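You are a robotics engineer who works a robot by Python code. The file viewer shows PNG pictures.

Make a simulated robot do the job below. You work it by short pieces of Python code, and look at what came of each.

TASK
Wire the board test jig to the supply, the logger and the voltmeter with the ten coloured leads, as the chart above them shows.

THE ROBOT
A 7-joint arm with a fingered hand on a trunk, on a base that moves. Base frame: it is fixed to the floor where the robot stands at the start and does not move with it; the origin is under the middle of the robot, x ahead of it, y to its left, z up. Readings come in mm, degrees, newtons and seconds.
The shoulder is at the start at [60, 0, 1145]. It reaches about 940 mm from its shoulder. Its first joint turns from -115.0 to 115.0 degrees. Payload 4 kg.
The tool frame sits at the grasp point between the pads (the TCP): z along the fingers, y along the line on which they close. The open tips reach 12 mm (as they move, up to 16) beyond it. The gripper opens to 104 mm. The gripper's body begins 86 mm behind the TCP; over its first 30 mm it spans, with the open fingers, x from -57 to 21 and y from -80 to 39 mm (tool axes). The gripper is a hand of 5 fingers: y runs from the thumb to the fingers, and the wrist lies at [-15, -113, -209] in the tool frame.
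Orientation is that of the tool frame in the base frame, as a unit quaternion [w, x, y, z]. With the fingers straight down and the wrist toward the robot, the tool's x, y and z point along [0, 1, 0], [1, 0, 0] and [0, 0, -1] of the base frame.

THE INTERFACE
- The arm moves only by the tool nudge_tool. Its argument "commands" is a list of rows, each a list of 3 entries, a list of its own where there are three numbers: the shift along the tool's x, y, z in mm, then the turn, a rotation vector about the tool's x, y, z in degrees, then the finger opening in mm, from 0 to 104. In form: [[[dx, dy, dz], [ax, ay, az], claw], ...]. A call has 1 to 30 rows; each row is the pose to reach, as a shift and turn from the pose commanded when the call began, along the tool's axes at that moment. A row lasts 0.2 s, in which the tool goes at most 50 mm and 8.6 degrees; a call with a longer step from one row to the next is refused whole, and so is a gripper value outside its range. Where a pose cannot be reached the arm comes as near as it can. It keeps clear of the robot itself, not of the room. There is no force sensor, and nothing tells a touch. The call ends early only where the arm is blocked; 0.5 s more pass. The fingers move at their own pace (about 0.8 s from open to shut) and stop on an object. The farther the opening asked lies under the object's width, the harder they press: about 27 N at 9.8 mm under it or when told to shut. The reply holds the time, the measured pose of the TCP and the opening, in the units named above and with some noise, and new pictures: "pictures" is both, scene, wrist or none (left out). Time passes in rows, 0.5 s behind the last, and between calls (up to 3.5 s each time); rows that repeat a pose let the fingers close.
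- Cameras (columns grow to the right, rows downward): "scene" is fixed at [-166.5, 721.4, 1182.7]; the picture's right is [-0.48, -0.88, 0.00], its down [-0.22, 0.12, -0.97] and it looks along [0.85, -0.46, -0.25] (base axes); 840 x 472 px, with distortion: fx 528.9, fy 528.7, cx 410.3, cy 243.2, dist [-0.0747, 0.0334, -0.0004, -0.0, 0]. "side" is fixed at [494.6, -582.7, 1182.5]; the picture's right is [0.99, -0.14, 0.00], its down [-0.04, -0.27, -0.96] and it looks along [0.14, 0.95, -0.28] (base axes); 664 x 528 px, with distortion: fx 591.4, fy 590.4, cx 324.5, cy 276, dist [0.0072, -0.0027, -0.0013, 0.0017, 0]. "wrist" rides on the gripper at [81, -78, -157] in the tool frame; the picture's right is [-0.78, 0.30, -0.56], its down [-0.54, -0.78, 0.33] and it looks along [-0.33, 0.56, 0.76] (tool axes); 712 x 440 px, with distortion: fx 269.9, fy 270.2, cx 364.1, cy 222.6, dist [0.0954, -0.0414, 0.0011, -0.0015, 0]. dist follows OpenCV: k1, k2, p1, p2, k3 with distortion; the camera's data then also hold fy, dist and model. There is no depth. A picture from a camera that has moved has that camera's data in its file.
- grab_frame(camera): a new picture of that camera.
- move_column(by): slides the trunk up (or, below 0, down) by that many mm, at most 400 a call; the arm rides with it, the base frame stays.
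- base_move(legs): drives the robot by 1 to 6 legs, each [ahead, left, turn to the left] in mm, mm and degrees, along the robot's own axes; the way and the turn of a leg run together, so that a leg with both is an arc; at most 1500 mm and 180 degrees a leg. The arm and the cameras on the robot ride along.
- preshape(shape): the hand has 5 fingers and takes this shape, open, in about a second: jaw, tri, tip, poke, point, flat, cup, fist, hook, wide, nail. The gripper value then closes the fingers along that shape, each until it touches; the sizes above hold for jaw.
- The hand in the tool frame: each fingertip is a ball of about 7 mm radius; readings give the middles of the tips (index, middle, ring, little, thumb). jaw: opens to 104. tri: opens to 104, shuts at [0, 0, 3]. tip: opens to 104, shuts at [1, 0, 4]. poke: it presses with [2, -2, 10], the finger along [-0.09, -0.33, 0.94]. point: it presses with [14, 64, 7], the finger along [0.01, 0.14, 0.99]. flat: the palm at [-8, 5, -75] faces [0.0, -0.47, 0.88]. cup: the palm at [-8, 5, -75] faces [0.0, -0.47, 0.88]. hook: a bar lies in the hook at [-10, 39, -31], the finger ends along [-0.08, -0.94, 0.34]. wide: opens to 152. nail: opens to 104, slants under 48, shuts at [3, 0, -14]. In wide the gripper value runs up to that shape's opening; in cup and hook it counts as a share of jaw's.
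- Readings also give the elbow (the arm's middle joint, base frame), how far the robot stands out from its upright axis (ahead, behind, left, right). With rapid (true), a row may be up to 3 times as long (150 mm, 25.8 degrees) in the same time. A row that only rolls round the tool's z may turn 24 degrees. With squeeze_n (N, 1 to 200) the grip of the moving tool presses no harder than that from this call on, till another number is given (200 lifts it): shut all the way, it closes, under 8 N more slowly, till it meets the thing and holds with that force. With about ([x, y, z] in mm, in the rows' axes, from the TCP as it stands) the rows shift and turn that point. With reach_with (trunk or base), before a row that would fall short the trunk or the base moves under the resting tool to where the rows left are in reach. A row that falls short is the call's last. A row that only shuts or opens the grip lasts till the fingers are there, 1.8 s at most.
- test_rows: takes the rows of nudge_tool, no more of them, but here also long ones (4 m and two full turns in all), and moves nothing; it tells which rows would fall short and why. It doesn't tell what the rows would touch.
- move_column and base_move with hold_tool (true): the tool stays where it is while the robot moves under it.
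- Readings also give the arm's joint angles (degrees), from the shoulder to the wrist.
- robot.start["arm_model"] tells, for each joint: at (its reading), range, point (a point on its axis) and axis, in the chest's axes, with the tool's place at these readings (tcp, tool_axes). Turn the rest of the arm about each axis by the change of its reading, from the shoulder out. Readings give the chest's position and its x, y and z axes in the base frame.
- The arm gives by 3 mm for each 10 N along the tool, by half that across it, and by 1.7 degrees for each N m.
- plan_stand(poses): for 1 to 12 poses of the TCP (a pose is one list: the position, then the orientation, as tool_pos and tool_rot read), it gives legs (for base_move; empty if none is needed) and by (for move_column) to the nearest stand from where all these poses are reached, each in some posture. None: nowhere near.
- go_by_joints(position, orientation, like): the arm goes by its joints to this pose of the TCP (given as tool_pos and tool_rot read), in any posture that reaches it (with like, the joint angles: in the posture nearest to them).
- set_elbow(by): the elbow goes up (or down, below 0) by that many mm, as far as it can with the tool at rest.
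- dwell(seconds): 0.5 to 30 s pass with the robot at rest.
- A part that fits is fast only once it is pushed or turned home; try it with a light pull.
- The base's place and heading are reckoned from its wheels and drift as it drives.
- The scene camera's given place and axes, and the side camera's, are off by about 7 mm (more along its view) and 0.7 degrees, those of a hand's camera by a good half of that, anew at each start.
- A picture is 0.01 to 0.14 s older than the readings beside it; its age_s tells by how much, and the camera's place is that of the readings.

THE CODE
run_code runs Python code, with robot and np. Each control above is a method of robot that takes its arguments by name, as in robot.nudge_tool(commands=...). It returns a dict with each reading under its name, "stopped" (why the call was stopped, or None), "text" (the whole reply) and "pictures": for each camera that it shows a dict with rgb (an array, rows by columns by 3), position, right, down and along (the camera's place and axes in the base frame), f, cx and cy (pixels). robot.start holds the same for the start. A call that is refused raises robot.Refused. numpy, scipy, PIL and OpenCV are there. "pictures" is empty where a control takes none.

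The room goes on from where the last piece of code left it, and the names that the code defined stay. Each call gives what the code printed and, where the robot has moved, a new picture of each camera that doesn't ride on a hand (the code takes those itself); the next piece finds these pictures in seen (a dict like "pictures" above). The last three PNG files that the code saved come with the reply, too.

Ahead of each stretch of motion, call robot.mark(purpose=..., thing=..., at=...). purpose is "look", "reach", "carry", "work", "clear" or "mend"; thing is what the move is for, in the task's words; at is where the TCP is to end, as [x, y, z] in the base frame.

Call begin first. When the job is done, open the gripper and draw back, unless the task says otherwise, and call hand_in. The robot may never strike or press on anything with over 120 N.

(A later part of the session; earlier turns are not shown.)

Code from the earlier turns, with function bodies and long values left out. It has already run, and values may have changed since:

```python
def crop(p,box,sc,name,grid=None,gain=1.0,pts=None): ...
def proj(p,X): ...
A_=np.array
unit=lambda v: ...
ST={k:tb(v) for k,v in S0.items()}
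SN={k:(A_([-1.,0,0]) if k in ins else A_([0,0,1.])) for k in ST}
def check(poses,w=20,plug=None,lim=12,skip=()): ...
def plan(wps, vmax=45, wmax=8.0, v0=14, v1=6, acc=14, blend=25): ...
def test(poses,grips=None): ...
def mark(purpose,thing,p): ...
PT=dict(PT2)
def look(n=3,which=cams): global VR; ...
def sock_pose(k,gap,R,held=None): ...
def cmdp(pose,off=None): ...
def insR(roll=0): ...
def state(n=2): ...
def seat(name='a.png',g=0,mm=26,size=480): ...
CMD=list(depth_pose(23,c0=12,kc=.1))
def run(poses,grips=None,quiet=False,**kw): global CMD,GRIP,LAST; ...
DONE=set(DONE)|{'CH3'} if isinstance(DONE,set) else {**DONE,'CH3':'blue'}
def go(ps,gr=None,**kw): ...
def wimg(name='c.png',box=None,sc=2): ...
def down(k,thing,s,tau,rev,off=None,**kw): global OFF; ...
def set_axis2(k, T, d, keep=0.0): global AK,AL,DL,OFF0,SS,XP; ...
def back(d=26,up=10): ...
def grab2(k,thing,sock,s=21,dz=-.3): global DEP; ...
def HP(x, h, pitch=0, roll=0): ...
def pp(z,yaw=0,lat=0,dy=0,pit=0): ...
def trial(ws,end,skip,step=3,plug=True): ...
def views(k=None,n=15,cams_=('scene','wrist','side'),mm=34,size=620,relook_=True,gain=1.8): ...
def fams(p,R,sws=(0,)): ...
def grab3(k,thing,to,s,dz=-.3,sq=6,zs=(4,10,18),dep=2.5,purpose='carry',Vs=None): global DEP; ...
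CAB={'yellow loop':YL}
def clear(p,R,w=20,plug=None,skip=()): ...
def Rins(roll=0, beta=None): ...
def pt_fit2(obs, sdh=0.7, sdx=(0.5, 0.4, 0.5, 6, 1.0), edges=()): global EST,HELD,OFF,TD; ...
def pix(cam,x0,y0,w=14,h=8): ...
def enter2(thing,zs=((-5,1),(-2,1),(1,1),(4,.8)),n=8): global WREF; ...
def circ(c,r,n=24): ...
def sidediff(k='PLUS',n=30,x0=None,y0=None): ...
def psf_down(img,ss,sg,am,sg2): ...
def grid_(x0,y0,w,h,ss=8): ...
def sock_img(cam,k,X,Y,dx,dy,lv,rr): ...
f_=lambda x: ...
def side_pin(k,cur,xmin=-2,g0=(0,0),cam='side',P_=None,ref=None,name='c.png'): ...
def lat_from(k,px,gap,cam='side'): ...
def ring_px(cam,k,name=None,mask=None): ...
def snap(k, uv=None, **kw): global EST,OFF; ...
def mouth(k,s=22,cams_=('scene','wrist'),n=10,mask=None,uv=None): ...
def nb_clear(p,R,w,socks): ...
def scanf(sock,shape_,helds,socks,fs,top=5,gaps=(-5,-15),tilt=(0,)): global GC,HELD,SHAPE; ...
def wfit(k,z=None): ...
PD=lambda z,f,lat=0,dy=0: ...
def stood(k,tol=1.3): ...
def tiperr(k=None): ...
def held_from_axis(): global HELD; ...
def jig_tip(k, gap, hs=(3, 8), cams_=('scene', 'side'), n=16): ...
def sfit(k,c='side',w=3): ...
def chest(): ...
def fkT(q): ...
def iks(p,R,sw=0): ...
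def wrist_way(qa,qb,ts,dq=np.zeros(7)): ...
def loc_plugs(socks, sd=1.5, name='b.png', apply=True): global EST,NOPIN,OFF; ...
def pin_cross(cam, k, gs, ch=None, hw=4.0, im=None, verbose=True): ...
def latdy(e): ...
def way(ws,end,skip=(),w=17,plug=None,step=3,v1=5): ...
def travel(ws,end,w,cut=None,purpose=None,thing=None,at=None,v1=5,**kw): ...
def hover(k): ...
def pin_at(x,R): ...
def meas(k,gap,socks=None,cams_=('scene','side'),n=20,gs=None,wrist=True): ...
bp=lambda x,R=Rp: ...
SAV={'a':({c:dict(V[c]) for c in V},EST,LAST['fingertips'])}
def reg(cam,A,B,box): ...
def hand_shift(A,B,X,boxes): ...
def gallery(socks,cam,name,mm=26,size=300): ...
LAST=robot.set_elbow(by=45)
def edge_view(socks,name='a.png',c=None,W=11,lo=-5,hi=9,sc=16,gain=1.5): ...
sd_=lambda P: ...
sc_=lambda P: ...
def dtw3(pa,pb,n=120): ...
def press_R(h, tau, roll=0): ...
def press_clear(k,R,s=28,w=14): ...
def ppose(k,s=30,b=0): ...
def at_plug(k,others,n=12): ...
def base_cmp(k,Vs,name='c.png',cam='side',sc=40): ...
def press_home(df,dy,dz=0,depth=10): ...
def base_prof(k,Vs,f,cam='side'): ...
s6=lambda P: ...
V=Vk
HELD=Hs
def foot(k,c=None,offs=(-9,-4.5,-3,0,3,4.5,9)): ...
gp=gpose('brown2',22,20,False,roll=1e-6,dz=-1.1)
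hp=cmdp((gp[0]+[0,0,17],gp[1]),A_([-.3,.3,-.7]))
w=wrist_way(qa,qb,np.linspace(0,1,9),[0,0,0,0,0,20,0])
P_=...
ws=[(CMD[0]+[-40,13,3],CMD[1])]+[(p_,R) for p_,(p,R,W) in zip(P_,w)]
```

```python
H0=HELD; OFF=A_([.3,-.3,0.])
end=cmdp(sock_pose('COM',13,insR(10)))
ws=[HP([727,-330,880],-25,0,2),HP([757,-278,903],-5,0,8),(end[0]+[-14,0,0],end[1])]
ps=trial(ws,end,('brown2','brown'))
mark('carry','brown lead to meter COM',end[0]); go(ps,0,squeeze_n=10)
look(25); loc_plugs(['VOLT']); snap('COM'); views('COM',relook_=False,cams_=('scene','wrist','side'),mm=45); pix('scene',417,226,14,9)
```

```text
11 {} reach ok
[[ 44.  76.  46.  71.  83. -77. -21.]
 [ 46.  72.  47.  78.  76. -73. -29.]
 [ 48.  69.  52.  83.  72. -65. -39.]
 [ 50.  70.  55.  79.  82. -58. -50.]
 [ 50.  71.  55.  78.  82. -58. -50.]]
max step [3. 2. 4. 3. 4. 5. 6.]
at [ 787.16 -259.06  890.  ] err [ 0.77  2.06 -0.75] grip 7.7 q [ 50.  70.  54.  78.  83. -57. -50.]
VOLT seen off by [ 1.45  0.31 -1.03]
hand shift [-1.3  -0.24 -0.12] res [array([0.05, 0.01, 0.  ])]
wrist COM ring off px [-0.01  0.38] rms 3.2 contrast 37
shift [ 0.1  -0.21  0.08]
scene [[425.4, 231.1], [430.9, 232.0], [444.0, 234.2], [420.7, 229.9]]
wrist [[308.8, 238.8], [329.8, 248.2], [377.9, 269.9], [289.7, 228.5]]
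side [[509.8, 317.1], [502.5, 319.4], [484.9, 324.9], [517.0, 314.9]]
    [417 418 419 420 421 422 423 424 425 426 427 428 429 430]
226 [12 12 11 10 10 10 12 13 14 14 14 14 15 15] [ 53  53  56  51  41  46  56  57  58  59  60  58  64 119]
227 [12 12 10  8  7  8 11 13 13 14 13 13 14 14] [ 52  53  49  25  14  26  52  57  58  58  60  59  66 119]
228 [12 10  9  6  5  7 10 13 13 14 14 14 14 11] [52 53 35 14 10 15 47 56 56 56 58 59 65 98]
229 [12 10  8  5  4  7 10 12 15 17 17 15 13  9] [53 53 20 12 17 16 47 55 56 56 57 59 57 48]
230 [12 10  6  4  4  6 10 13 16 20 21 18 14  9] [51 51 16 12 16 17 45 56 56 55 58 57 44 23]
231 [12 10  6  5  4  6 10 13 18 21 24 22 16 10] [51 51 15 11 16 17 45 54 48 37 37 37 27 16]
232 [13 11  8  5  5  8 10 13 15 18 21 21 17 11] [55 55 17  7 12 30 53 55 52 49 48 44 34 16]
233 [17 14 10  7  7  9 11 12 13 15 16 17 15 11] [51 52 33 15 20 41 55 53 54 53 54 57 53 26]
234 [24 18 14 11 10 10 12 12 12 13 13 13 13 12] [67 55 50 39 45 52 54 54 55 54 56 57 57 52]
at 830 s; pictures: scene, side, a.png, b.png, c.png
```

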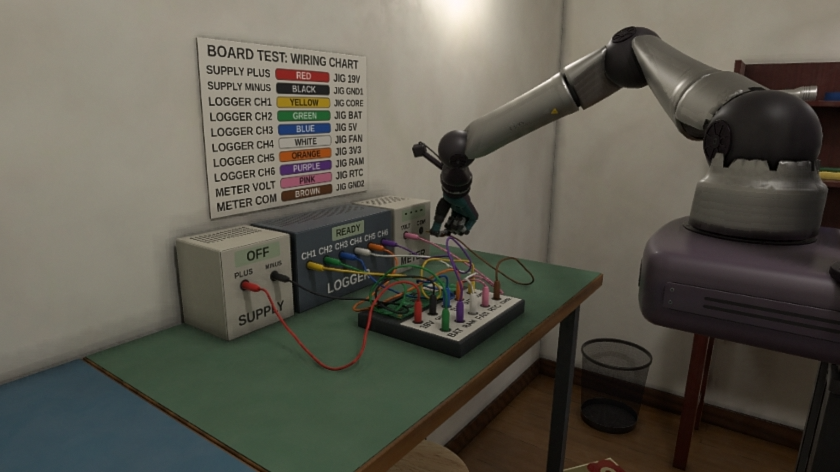

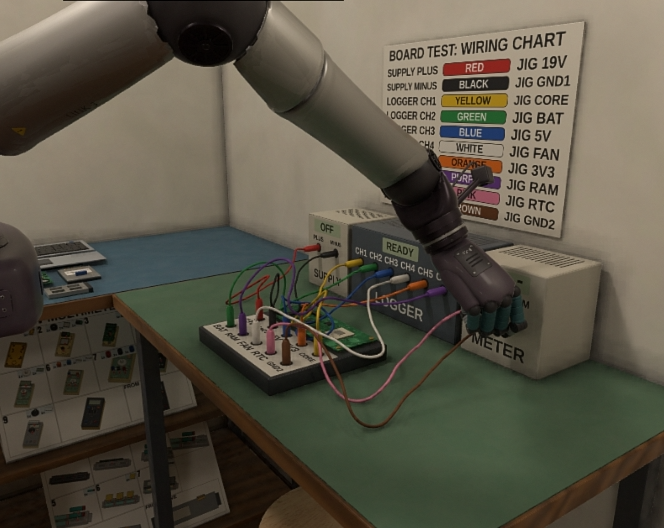

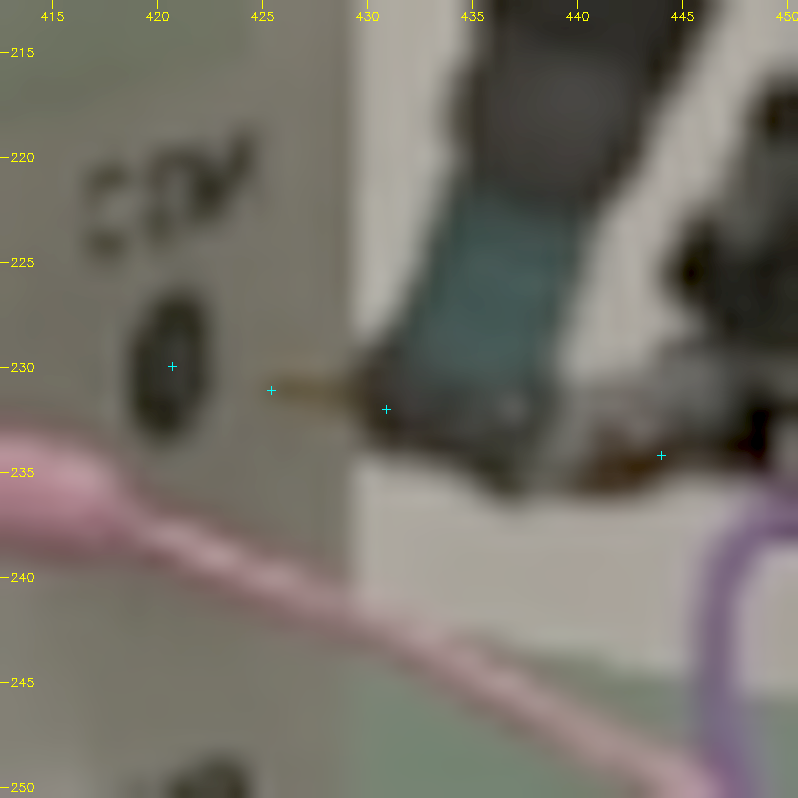

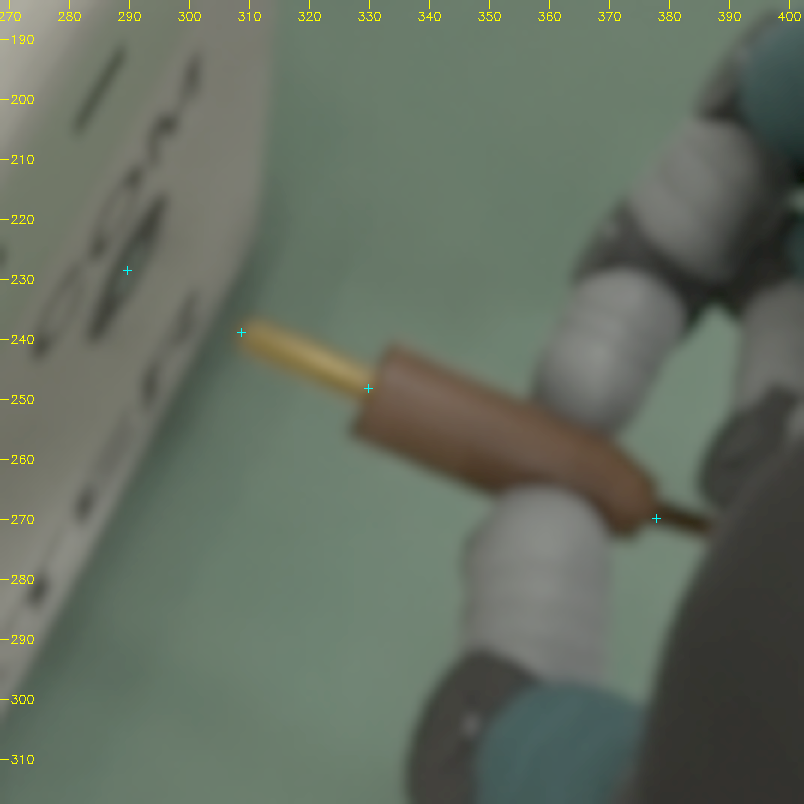

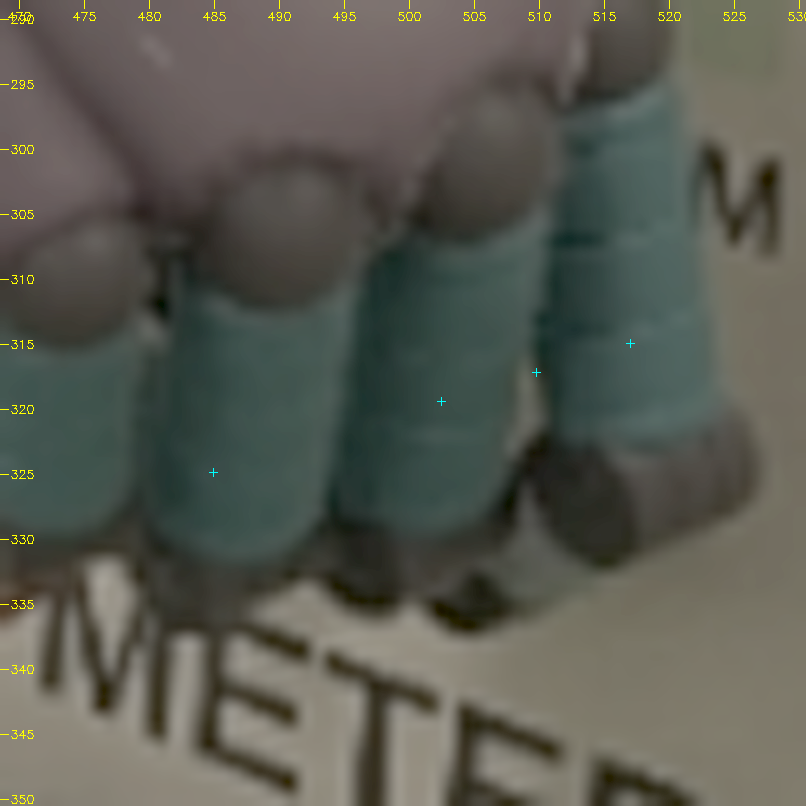

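```python
T,d=EST[0]+EST[1]@HELD[0],EST[1]@HELD[1]; print(T-ST['COM'],d)
set_axis2('COM',T,d); held_from_axis(); L=DY=0
run([pp(-9),pp(-5),pp(-3)],0,squeeze_n=11)
look(30); loc_plugs(['VOLT']); snap('COM')
ew,ow=pin_cross('wrist','COM',3+A_([2.5,4,6,8,10]),hw=3); es,os_=pin_cross('scene','COM',3+A_([2,3,4,5,7]),hw=4)
x=np.linalg.lstsq(np.vstack([ew,es,SN['COM']]),[ow[:3].mean(),os_.mean(),0],rcond=None)[0]; print(x,latdy(x)); pix('scene',417,226,14,9); seat(g=18)
```

```text
[-13.83   1.    -0.56] [ 1. -0.  0.]
s 23.0 turn [0.   0.05 0.03] DL [-0.  0. -0.] {}
at [ 796.23 -262.59  891.3 ] err [-0.98 -0.45 -0.04] grip 7.7 q [ 48.  71.  54.  76.  84. -57. -51.]
VOLT seen off by [ 0.3  -0.8  -1.22]
hand shift [-0.26  0.84  0.05] res [array([ 0.01, -0.03, -0.  ])]
wrist COM ring off px [0.15 0.15] rms 2.5 contrast 38
shift [ 0.13 -0.05  0.03]
wrist across [ 0.   -0.96  0.27] at [np.float64(5.5), np.float64(7.0), np.float64(9.0), np.float64(11.0), np.float64(13.0)] [0.36 0.39 0.5  0.57 0.57]
scene across [ 0.   -0.27  0.96] at [np.int64(5), np.int64(6), np.int64(7), np.int64(8), np.int64(10)] [ 0.16  0.09 -0.17 -0.17 -0.24]
[ 0.   -0.49 -0.21] [0.11 0.52]
    [417 418 419 420 421 422 423 424 425 426 427 428 429 430]
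226 [ 11  11  11  10   9   9  10  11  11  10   5  -2  -8 -11] [49 48 50 44 35 40 45 45 46 48 47 37 32 28]
227 [ 11  11   9   8   6   8   9  10  11   8   5  -2  -9 -11] [47 47 42 20  9 17 35 41 43 44 35 29 32 34]
228 [ 11  10   8   5   6   7  10  12  11   8   4  -2  -6 -10] [46 44 29  9  4  8 31 37 39 37 24 24 30 33]
229 [11  9  7  6  7 10 13 14 12  9  4  0 -4 -7] [46 45 15  8 12 14 30 36 36 27 17 19 24 29]
230 [10 10  7  5  8 12 16 17 15  9  5  3  0 -2] [46 47 13  7 15 19 26 28 28 17 16 18 20 22]
231 [11 10  6  5  7 11 16 18 16 11  6  4  3  2] [47 48 14  8 10 16 36 41 39 20 14 15 18 20]
232 [12 10  7  6  6  9 12 13 13 11  7  6  5  4] [47 45 14  6  7 18 34 38 38 29 18 12 13 15]
233 [16 13  9  7  7  8 10 11 12 10  9  9  7  6] [42 40 24 11 15 30 37 36 37 33 21 19 14 13]
234 [23 17 12  9  9  9 10 10 11 11 11 11 10  9] [61 46 39 30 36 44 43 41 41 43 41 38 36 49]
at 831 s; pictures: scene, side, b.png, a.png
```

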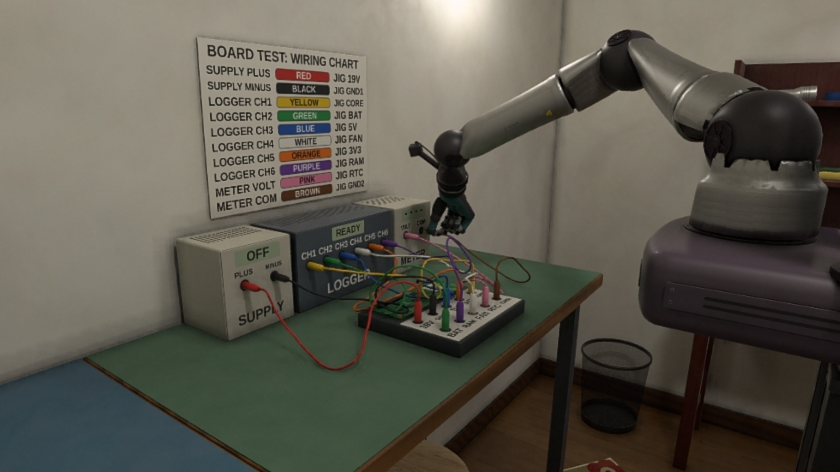

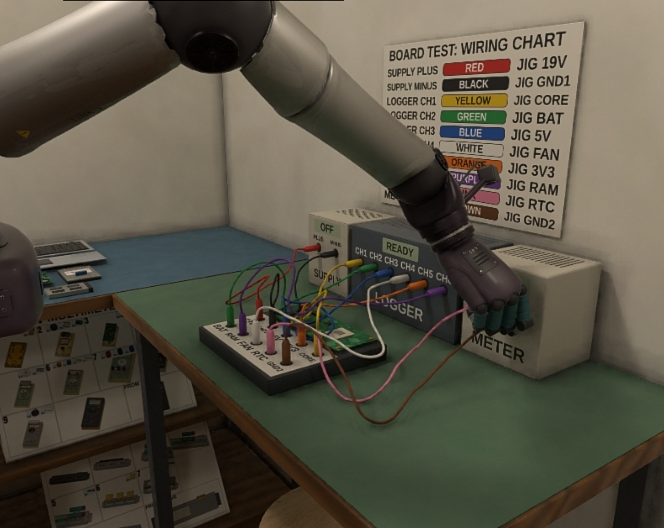

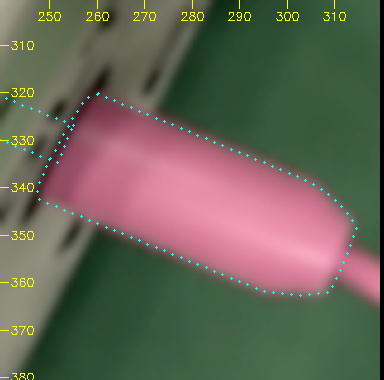

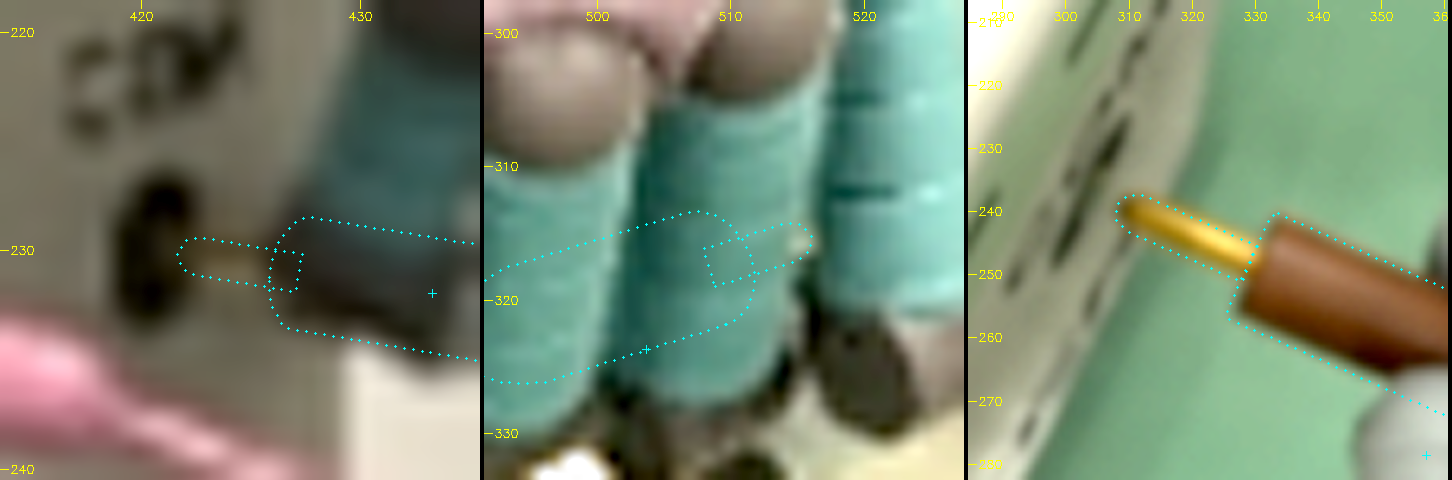

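```python
L,DY=-latdy(x)*.8; print(L,DY)
mark('work','brown lead into meter COM',pp(15,0,L,DY)[0])
run([pp(-1.0,0,L,DY),pp(1,0,L,DY),pp(3.2,0,L,DY),pp(6,0,L,DY)],0,squeeze_n=11); state(10); seat(g=9)
```

```text
-0.09065261436672448 -0.4153988255155313
at [ 804.54 -261.97  891.5 ] err [-1.66 -0.22 -0.  ] grip 7.8 q [ 47.  72.  54.  74.  85. -58. -52.]
loc: none
  give 0.6 (lat 0.3, y 1.4) tips over panel [32.43 33.95] past axis [ 0.27 -1.85] y [ 11.59 -10.11]
at 833 s; pictures: scene, side, a.png
```

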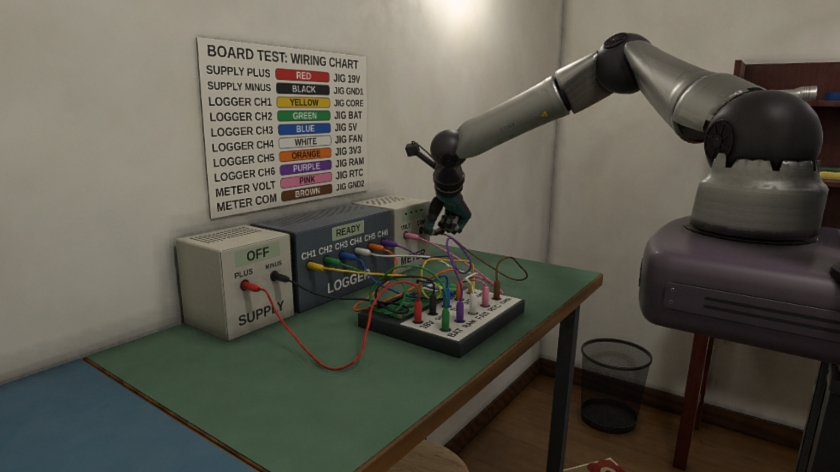

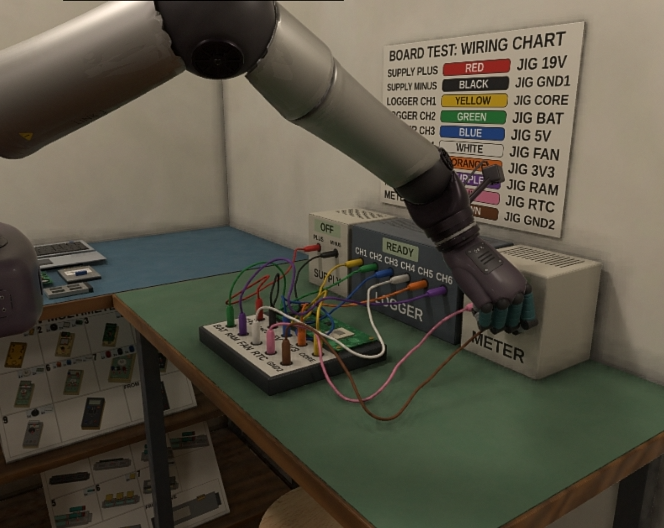

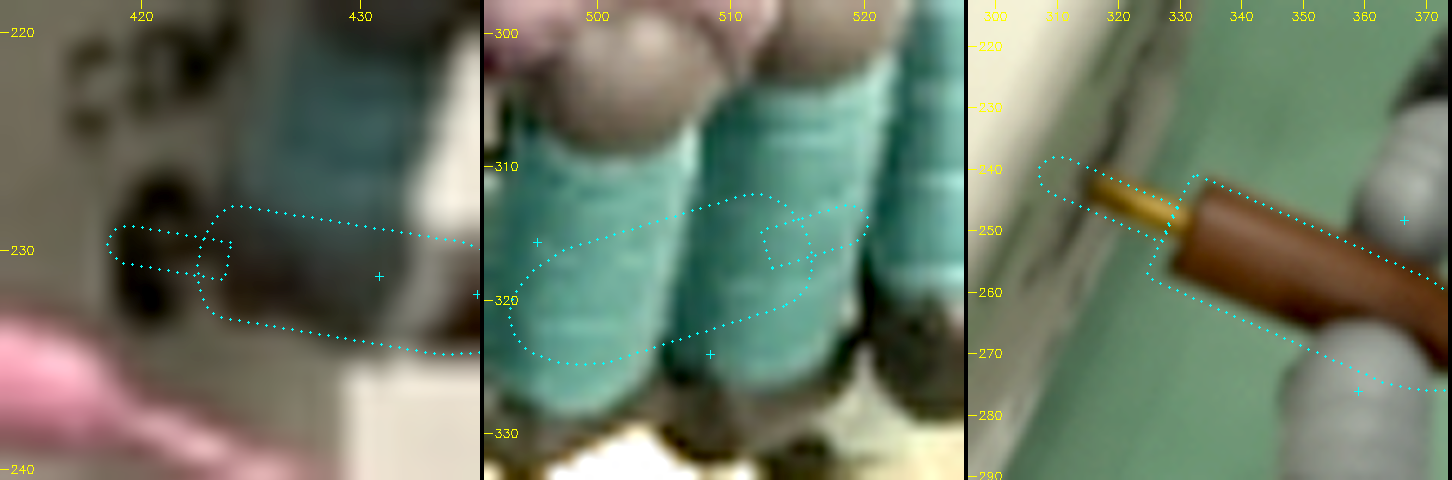

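```python
run([pp(z,y_,L,DY) for z,y_ in zip((9.5,13.5,17,20.5,23.5),(0,.6,1.2,1.8,2.2))],0,squeeze_n=27); state(15); seat(g=0); print(V['wrist']['position'],A_(LAST['fingertips'])[[0,4]])
```

```text
at [ 816.88 -261.98  890.8 ] err [-6.82 -0.15 -0.69] grip 6.2 q [ 45.  73.  54.  69.  86. -60. -53.]
loc: none
  give 6.3 (lat -0.1, y 1.1) tips over panel [20.01 22.31] past axis [-0.93 -1.15] y [10.71 -9.87]
[ 836.86 -215.28 1078.11] [[  3.8   9.1 -14. ]
 [  1.4 -11.4 -15.2]]
at 834 s; pictures: scene, side, a.png
```

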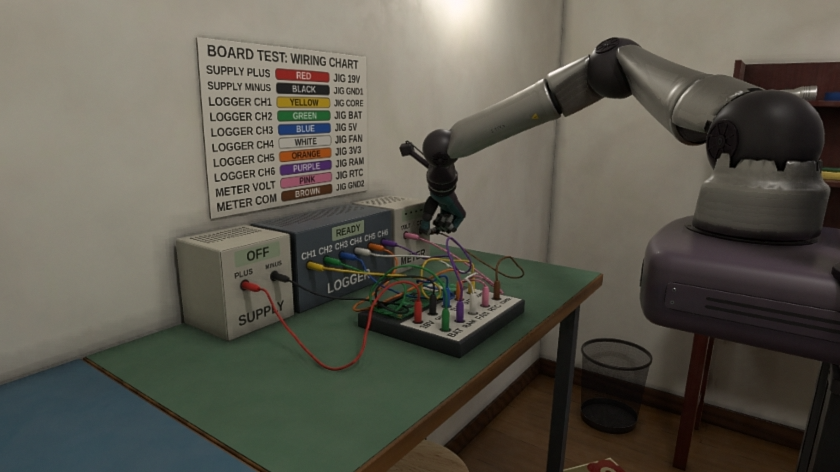

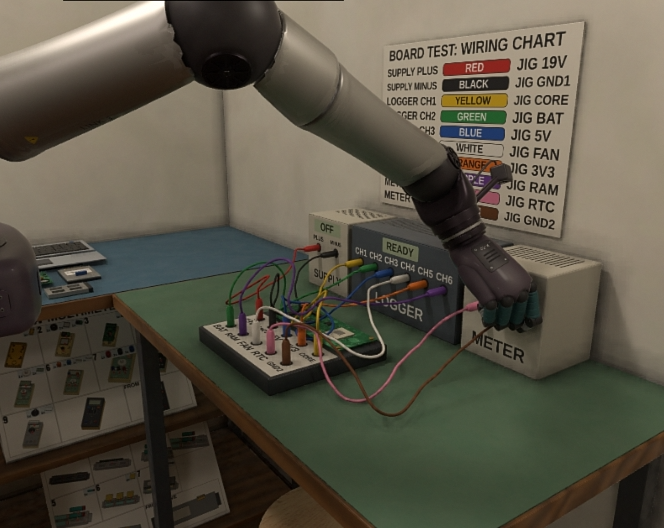

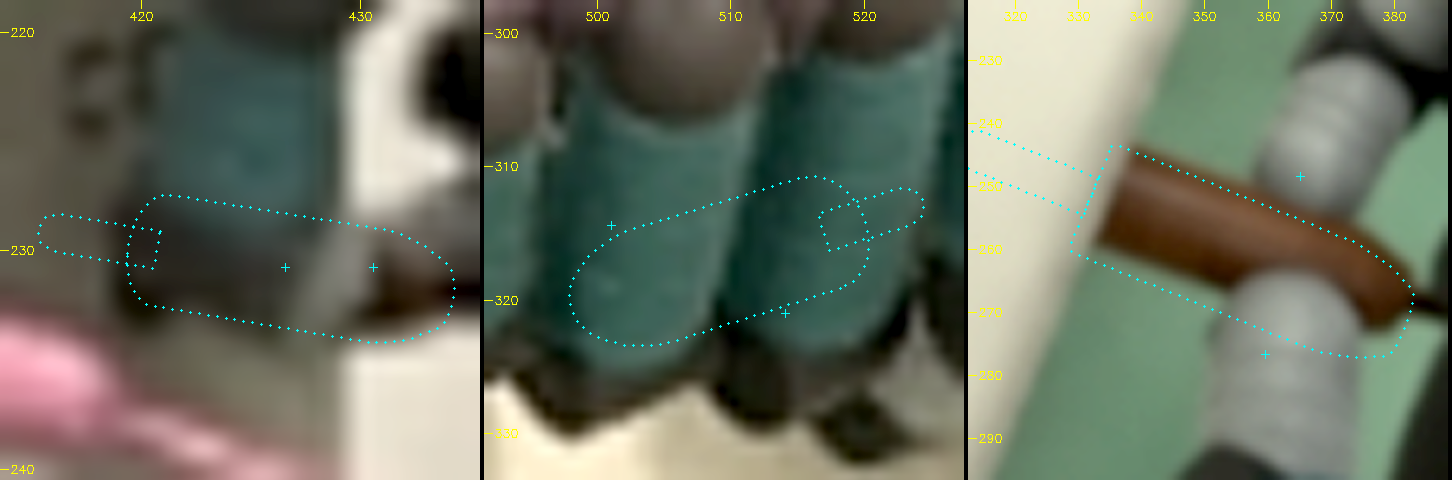

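```python
run([pp(23.7,2.2,L,DY-1.5)],0,squeeze_n=27,quiet=True)
run([pp(19,1.4,L,DY-1.2),pp(15.5,.6,L,DY-.8),pp(13,.2,L,DY-.6)],0,squeeze_n=22); state(40); loc_plugs(['VOLT'],name='c.png'); print(V['wrist']['position']); edge_view(['COM','VOLT'],'b.png',hi=38,sc=14); foot('COM'); seat(g=0)
```

```text
at [ 814.22 -259.68  890.7 ] err [ 1.02  1.48 -0.91] grip 5.5 q [ 46.  72.  54.  72.  85. -58. -53.]
loc: none
  give -1.6 (lat 1.2, y -0.6) tips over panel [23.05 21.82] past axis [ 1.36 -2.61] y [  7.57 -12.42]
VOLT seen off by [ 0.36  0.35 -1.02]
hand shift [-0.42 -0.29  0.02] res [array([ 0.02,  0.01, -0.  ])]
[ 831.2  -212.09 1077.4 ]
COM    z [ 3.   2.5  2.   1.5  1.   0.5  0.  -0.5 -1.  -1.5 -2. ]
 -9.0 [47 48 47 45 43 42 43 46 52 59 66] [48 47 46 43 40 37 37 40 45 50 56]
 -4.5 [41 41 39 37 36 38 42 48 53 59 65] [23 23 22 21 22 26 33 39 45 50 56]
 -3.0 [45 44 42 39 37 38 42 47 52 58 65] [26 26 24 22 22 25 31 39 44 50 55]
  0.0 [39 38 36 34 33 36 41 46 50 55 61] [19 18 17 16 17 22 29 37 42 47 52]
  3.0 [32 31 29 28 28 31 35 40 46 53 61] [12 11 11 11 13 18 25 33 39 46 52]
  4.5 [30 29 29 28 28 31 37 43 49 55 62] [12 12 12 12 14 20 28 35 42 48 54]
  9.0 [43 43 45 47 50 51 52 54 55 58 62] [44 43 44 45 45 46 46 47 48 51 54]
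at 836 s; pictures: scene, side, c.png, b.png, a.png
```

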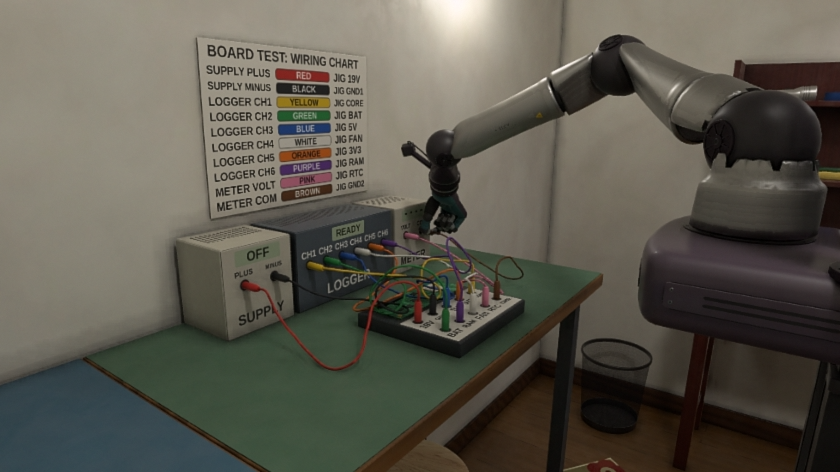

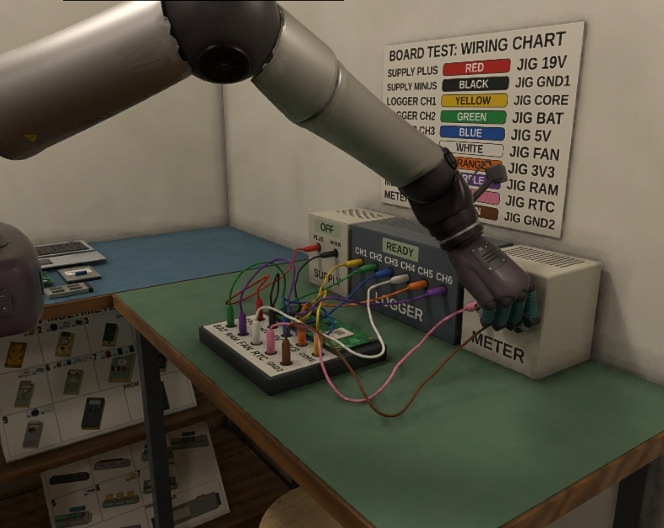

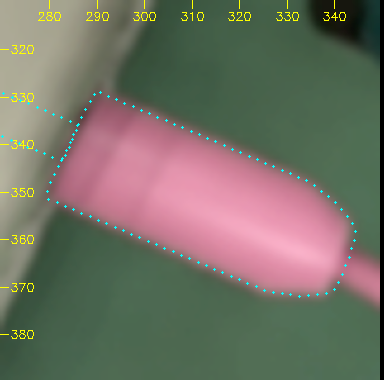

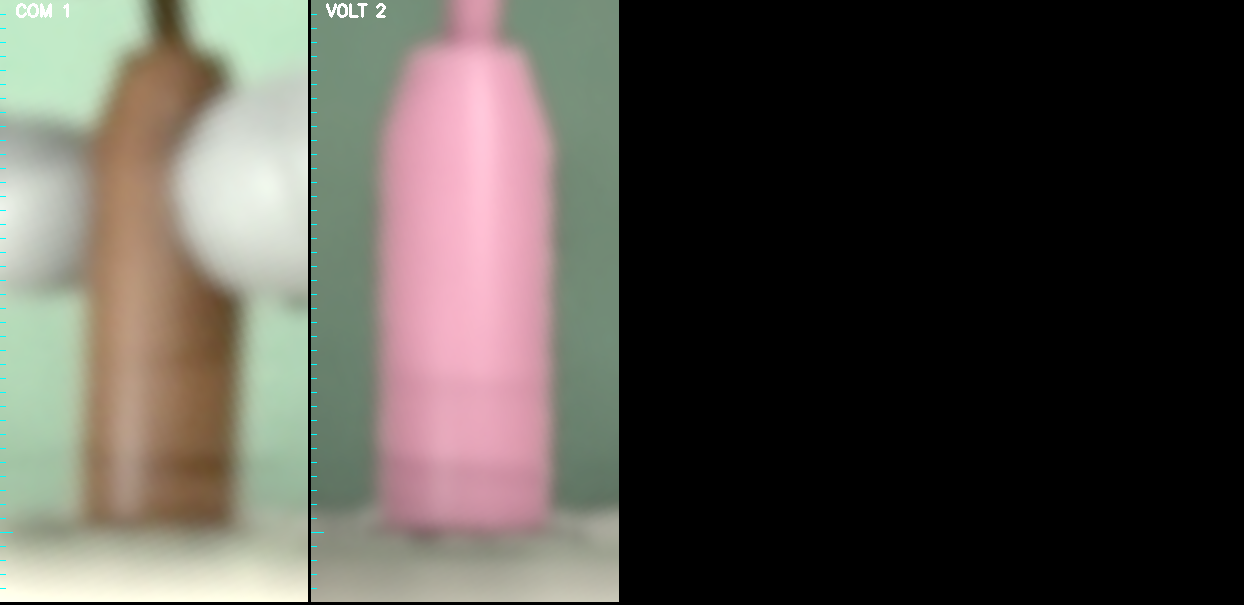

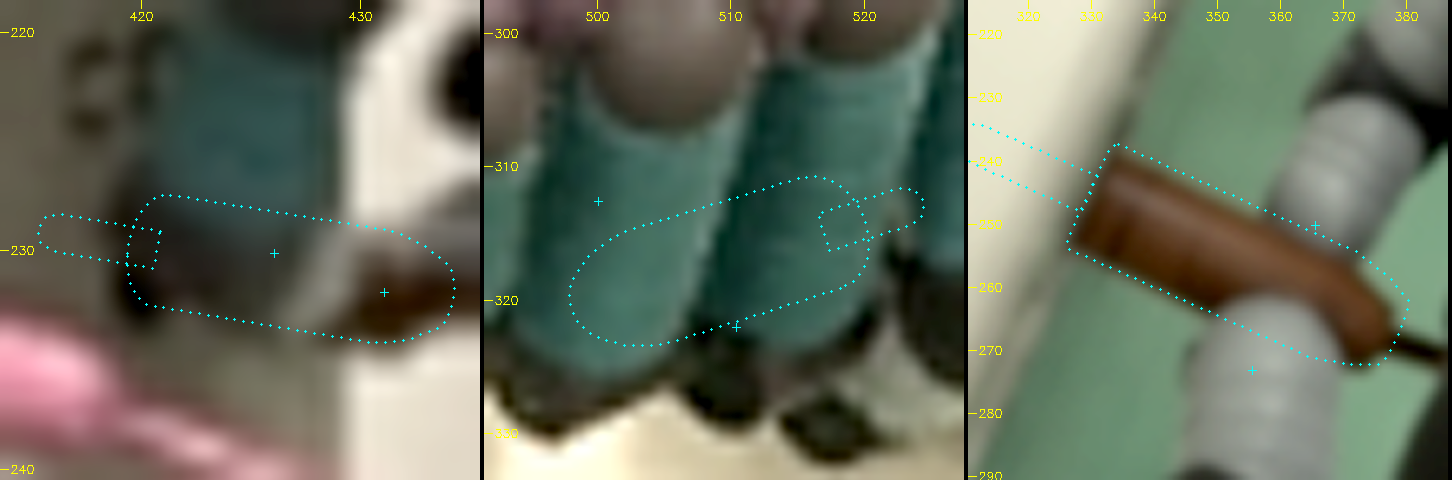

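```python
DONE['COM']='brown'; PT.pop('brown2',None); CAB.pop('brown',None)
R0=pp(15.3,.5,L,DY)[1]; e=(A_([680,-300,1050.]),R0); mark('clear','brown lead at meter COM',e[0])
run([pp(15.3,.5,L,DY-.3)],17,quiet=True)
ps=plan([CMD,(back(32,3),R0),(A_([765,-272,985.]),R0),e],v0=8,acc=10,v1=6); gr=[17 if p[2]<935 else min(104,17+(p[2]-935)*.85) for p,R in ps]; print(len(ps),np.round(gr),[check([q],g,None,14,('COM',)) for q,g in zip(ps,gr)],test(ps,gr)[:30])
run(ps,gr); look(30)
crop(np.clip(V['side']['rgb'],0,255).astype('uint8'),(180,200,620,450),3.5,'a.png',gain=1.3)
crop(np.clip(V['scene']['rgb'],0,255).astype('uint8'),(165,25,620,400),3.3,'b.png',gain=1.5); wimg('c.png')
```

```text
9 [ 17.  17.  21.  47.  73.  91. 104. 104. 104.] [{}, {}, {}, {}, {}, {}, {}, {}, {}] every row is in reach
fingerti
at [ 678.32 -300.47 1047.8 ] err [-1.68 -0.47 -2.2 ] grip 96.0 q [ 72.  48.  68.  95.  99. -60. -62.]
at 874 s; pictures: scene, side, a.png, b.png, c.png
```

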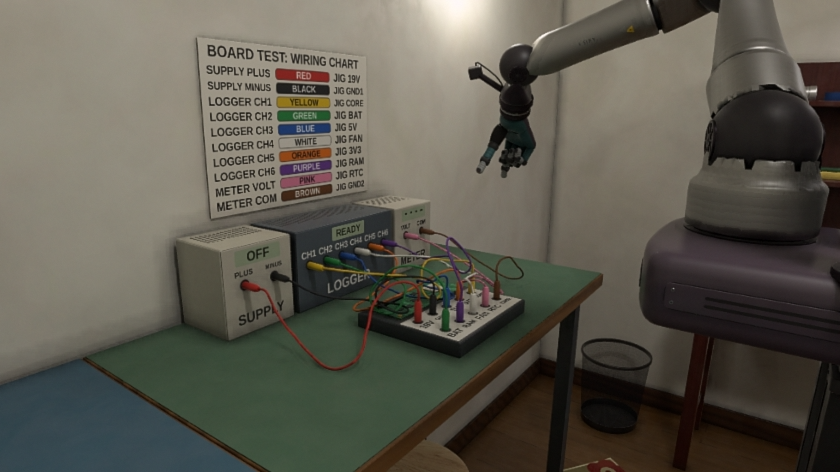

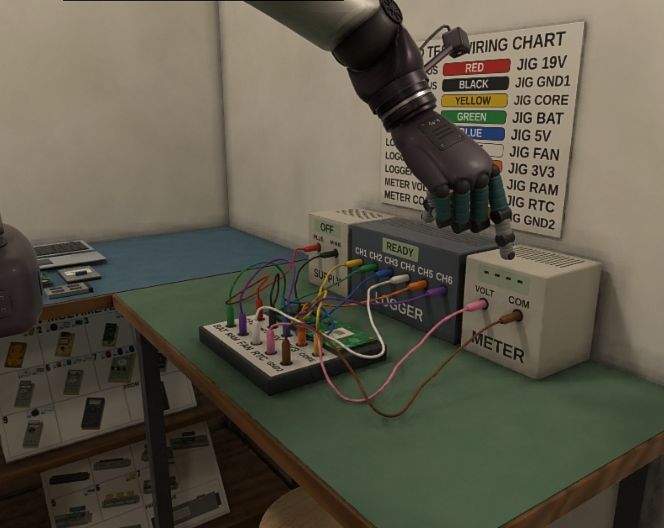

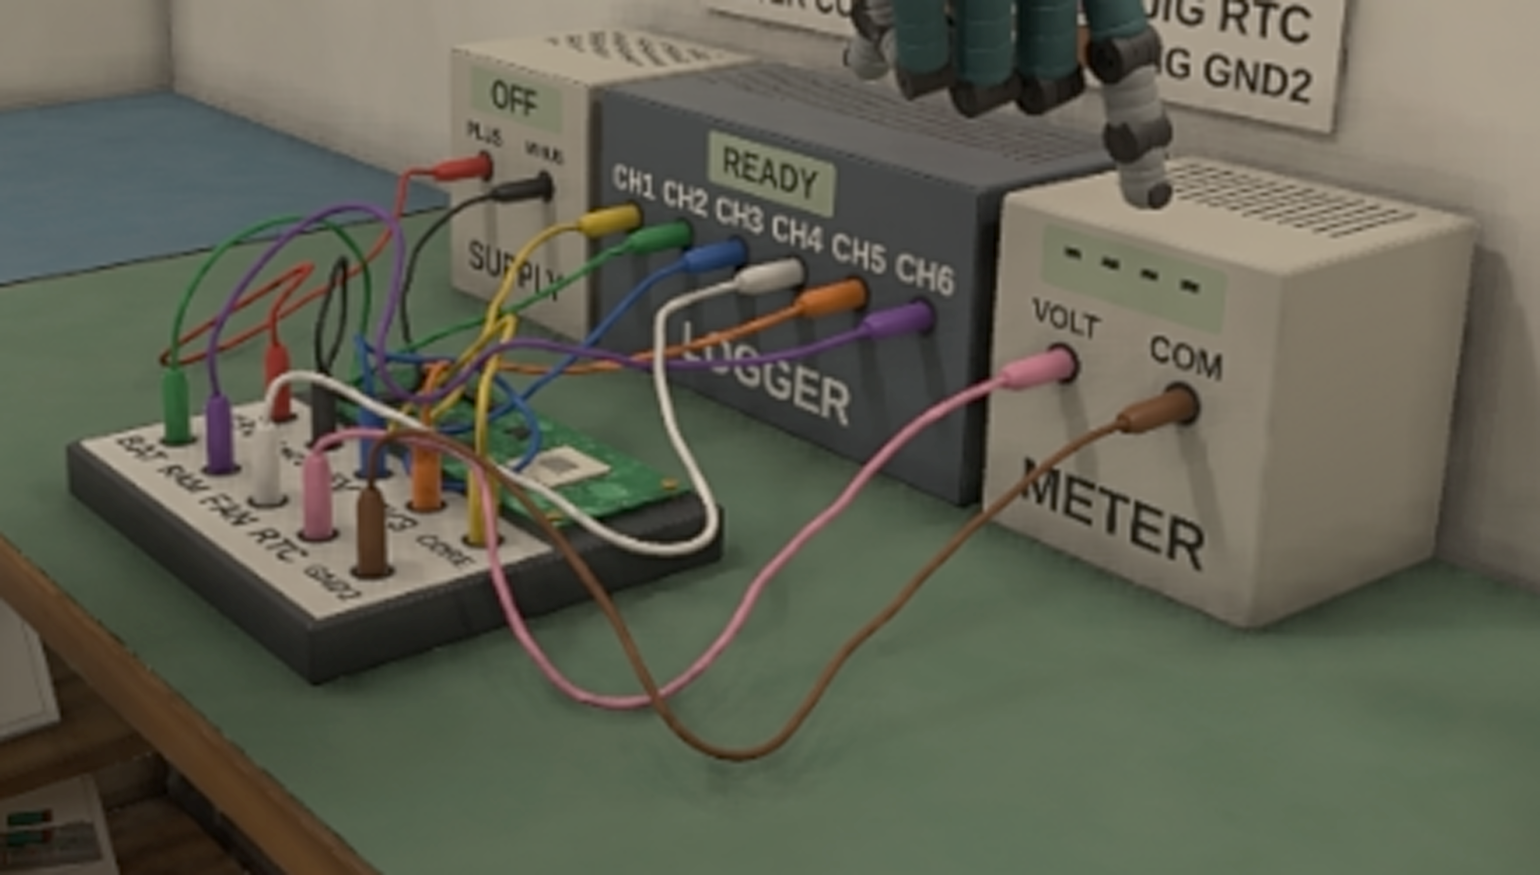

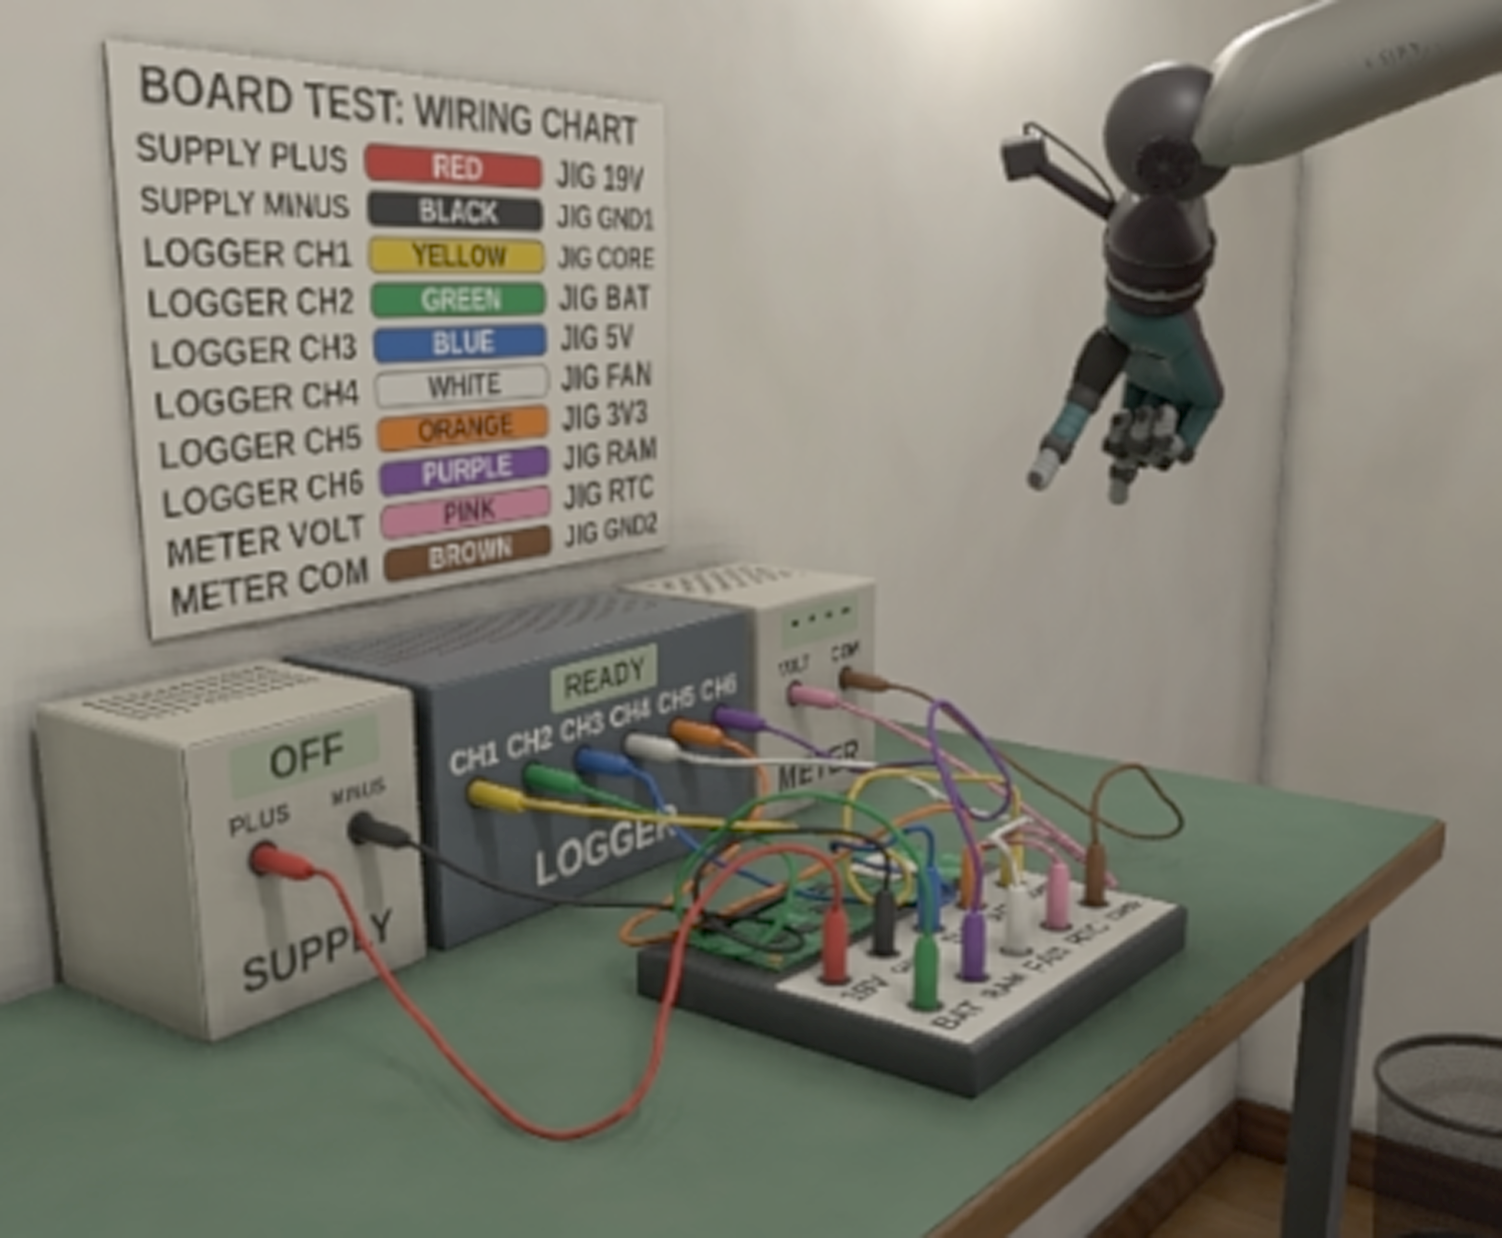

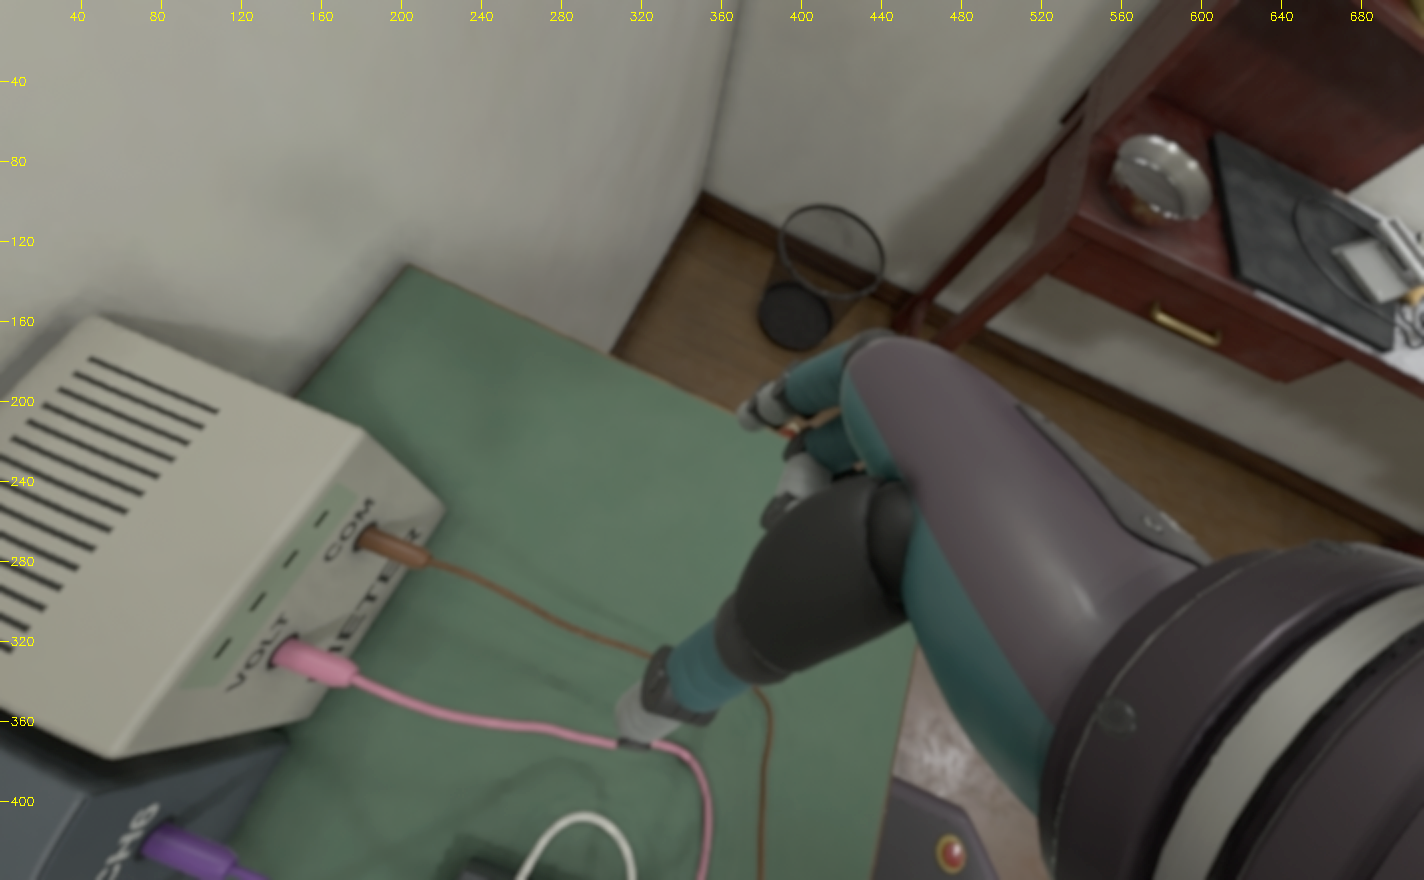

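```python
look(40)
for k in ['PLUS','MINUS','CH1','CH2','CH3','CH4','CH5','CH6','VOLT','19V','GND1','BAT','CORE','RTC']:
    o=[]
    for c in ('side','scene'):
        P=proj(V[c],A_([ST[k]+SN[k]*2,ST[k]+SN[k]*33])); x0,y0=np.floor(P.min(0)-3).astype(int); x1,y1=np.ceil(P.max(0)+4).astype(int); o.append(reg(c,SAV['pre'],V,(x0,y0,x1,y1)).round(2))
    print(k,*o)
S0={c:{'rgb':robot.start['pictures'][c]['rgb']} for c in robot.start['pictures']}; print(list(S0))
for nm,box in dict(supply=(178,240,240,335),logger=(296,215,385,240),meter=(395,197,432,222),jig=(440,335,525,358)).items(): print(nm,reg('scene',S0,V,box).round(2))
gallery(['PLUS','MINUS','CH1','CH2','CH3','CH4','CH5','CH6','VOLT','COM'],'side','a.png',size=280)
gallery(['19V','GND1','5V','3V3','CORE','BAT','RAM','FAN','RTC','GND2'],'side','b.png',size=280)
def band(k,cam):
    c=V[cam]; n=SN[k]; r_=unit(ST[k]-c['position']); f=unit(-(r_-(r_@n)*n)); e=unit(np.cross(r_,n)); ts=np.arange(-3,16,.25)
    return [c['rgb'][int(round(q[1])),int(round(q[0]))].round() for q in proj(c,ST[k]+np.outer([0,5,9,14],f))]
edge_view(['19V','GND1','BAT','RAM'],'c.png',c=V['scene'],lo=-8,hi=40,sc=12,W=14)
```

```text
PLUS [ 0.01 -0.26] [ 0.02 -0.36]
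MINUS [-0.  0.] [-0.01  0.01]
CH1 [0.03 0.06] [-0.02 -0.09]
CH2 [0.06 0.05] [-0.03 -0.06]
CH3 [0.14 0.03] [-0.04 -0.01]
CH4 [0.04 0.15] [-0.04  0.04]
CH5 [-0.08 -0.02] [-0.09 -0.02]
CH6 [0.11 0.09] [-0.85 -0.44]
VOLT [-0.33 13.14] [1.03 3.47]
19V [0.16 0.16] [ 0.01 -0.03]
GND1 [-0.56  0.51] [ 0.   -0.02]
BAT [-0.01  0.02] [0.02 0.02]
CORE [-0.12  0.04] [-0.18  0.26]
RTC [0.13 0.  ] [0.03 0.03]
['scene', 'wrist', 'side']
supply [-0.01 -0.03]
logger [-0.01  0.01]
meter [-0.02 -0.08]
jig [0.06 0.07]
at 923 s; pictures: a.png, b.png, c.png
```

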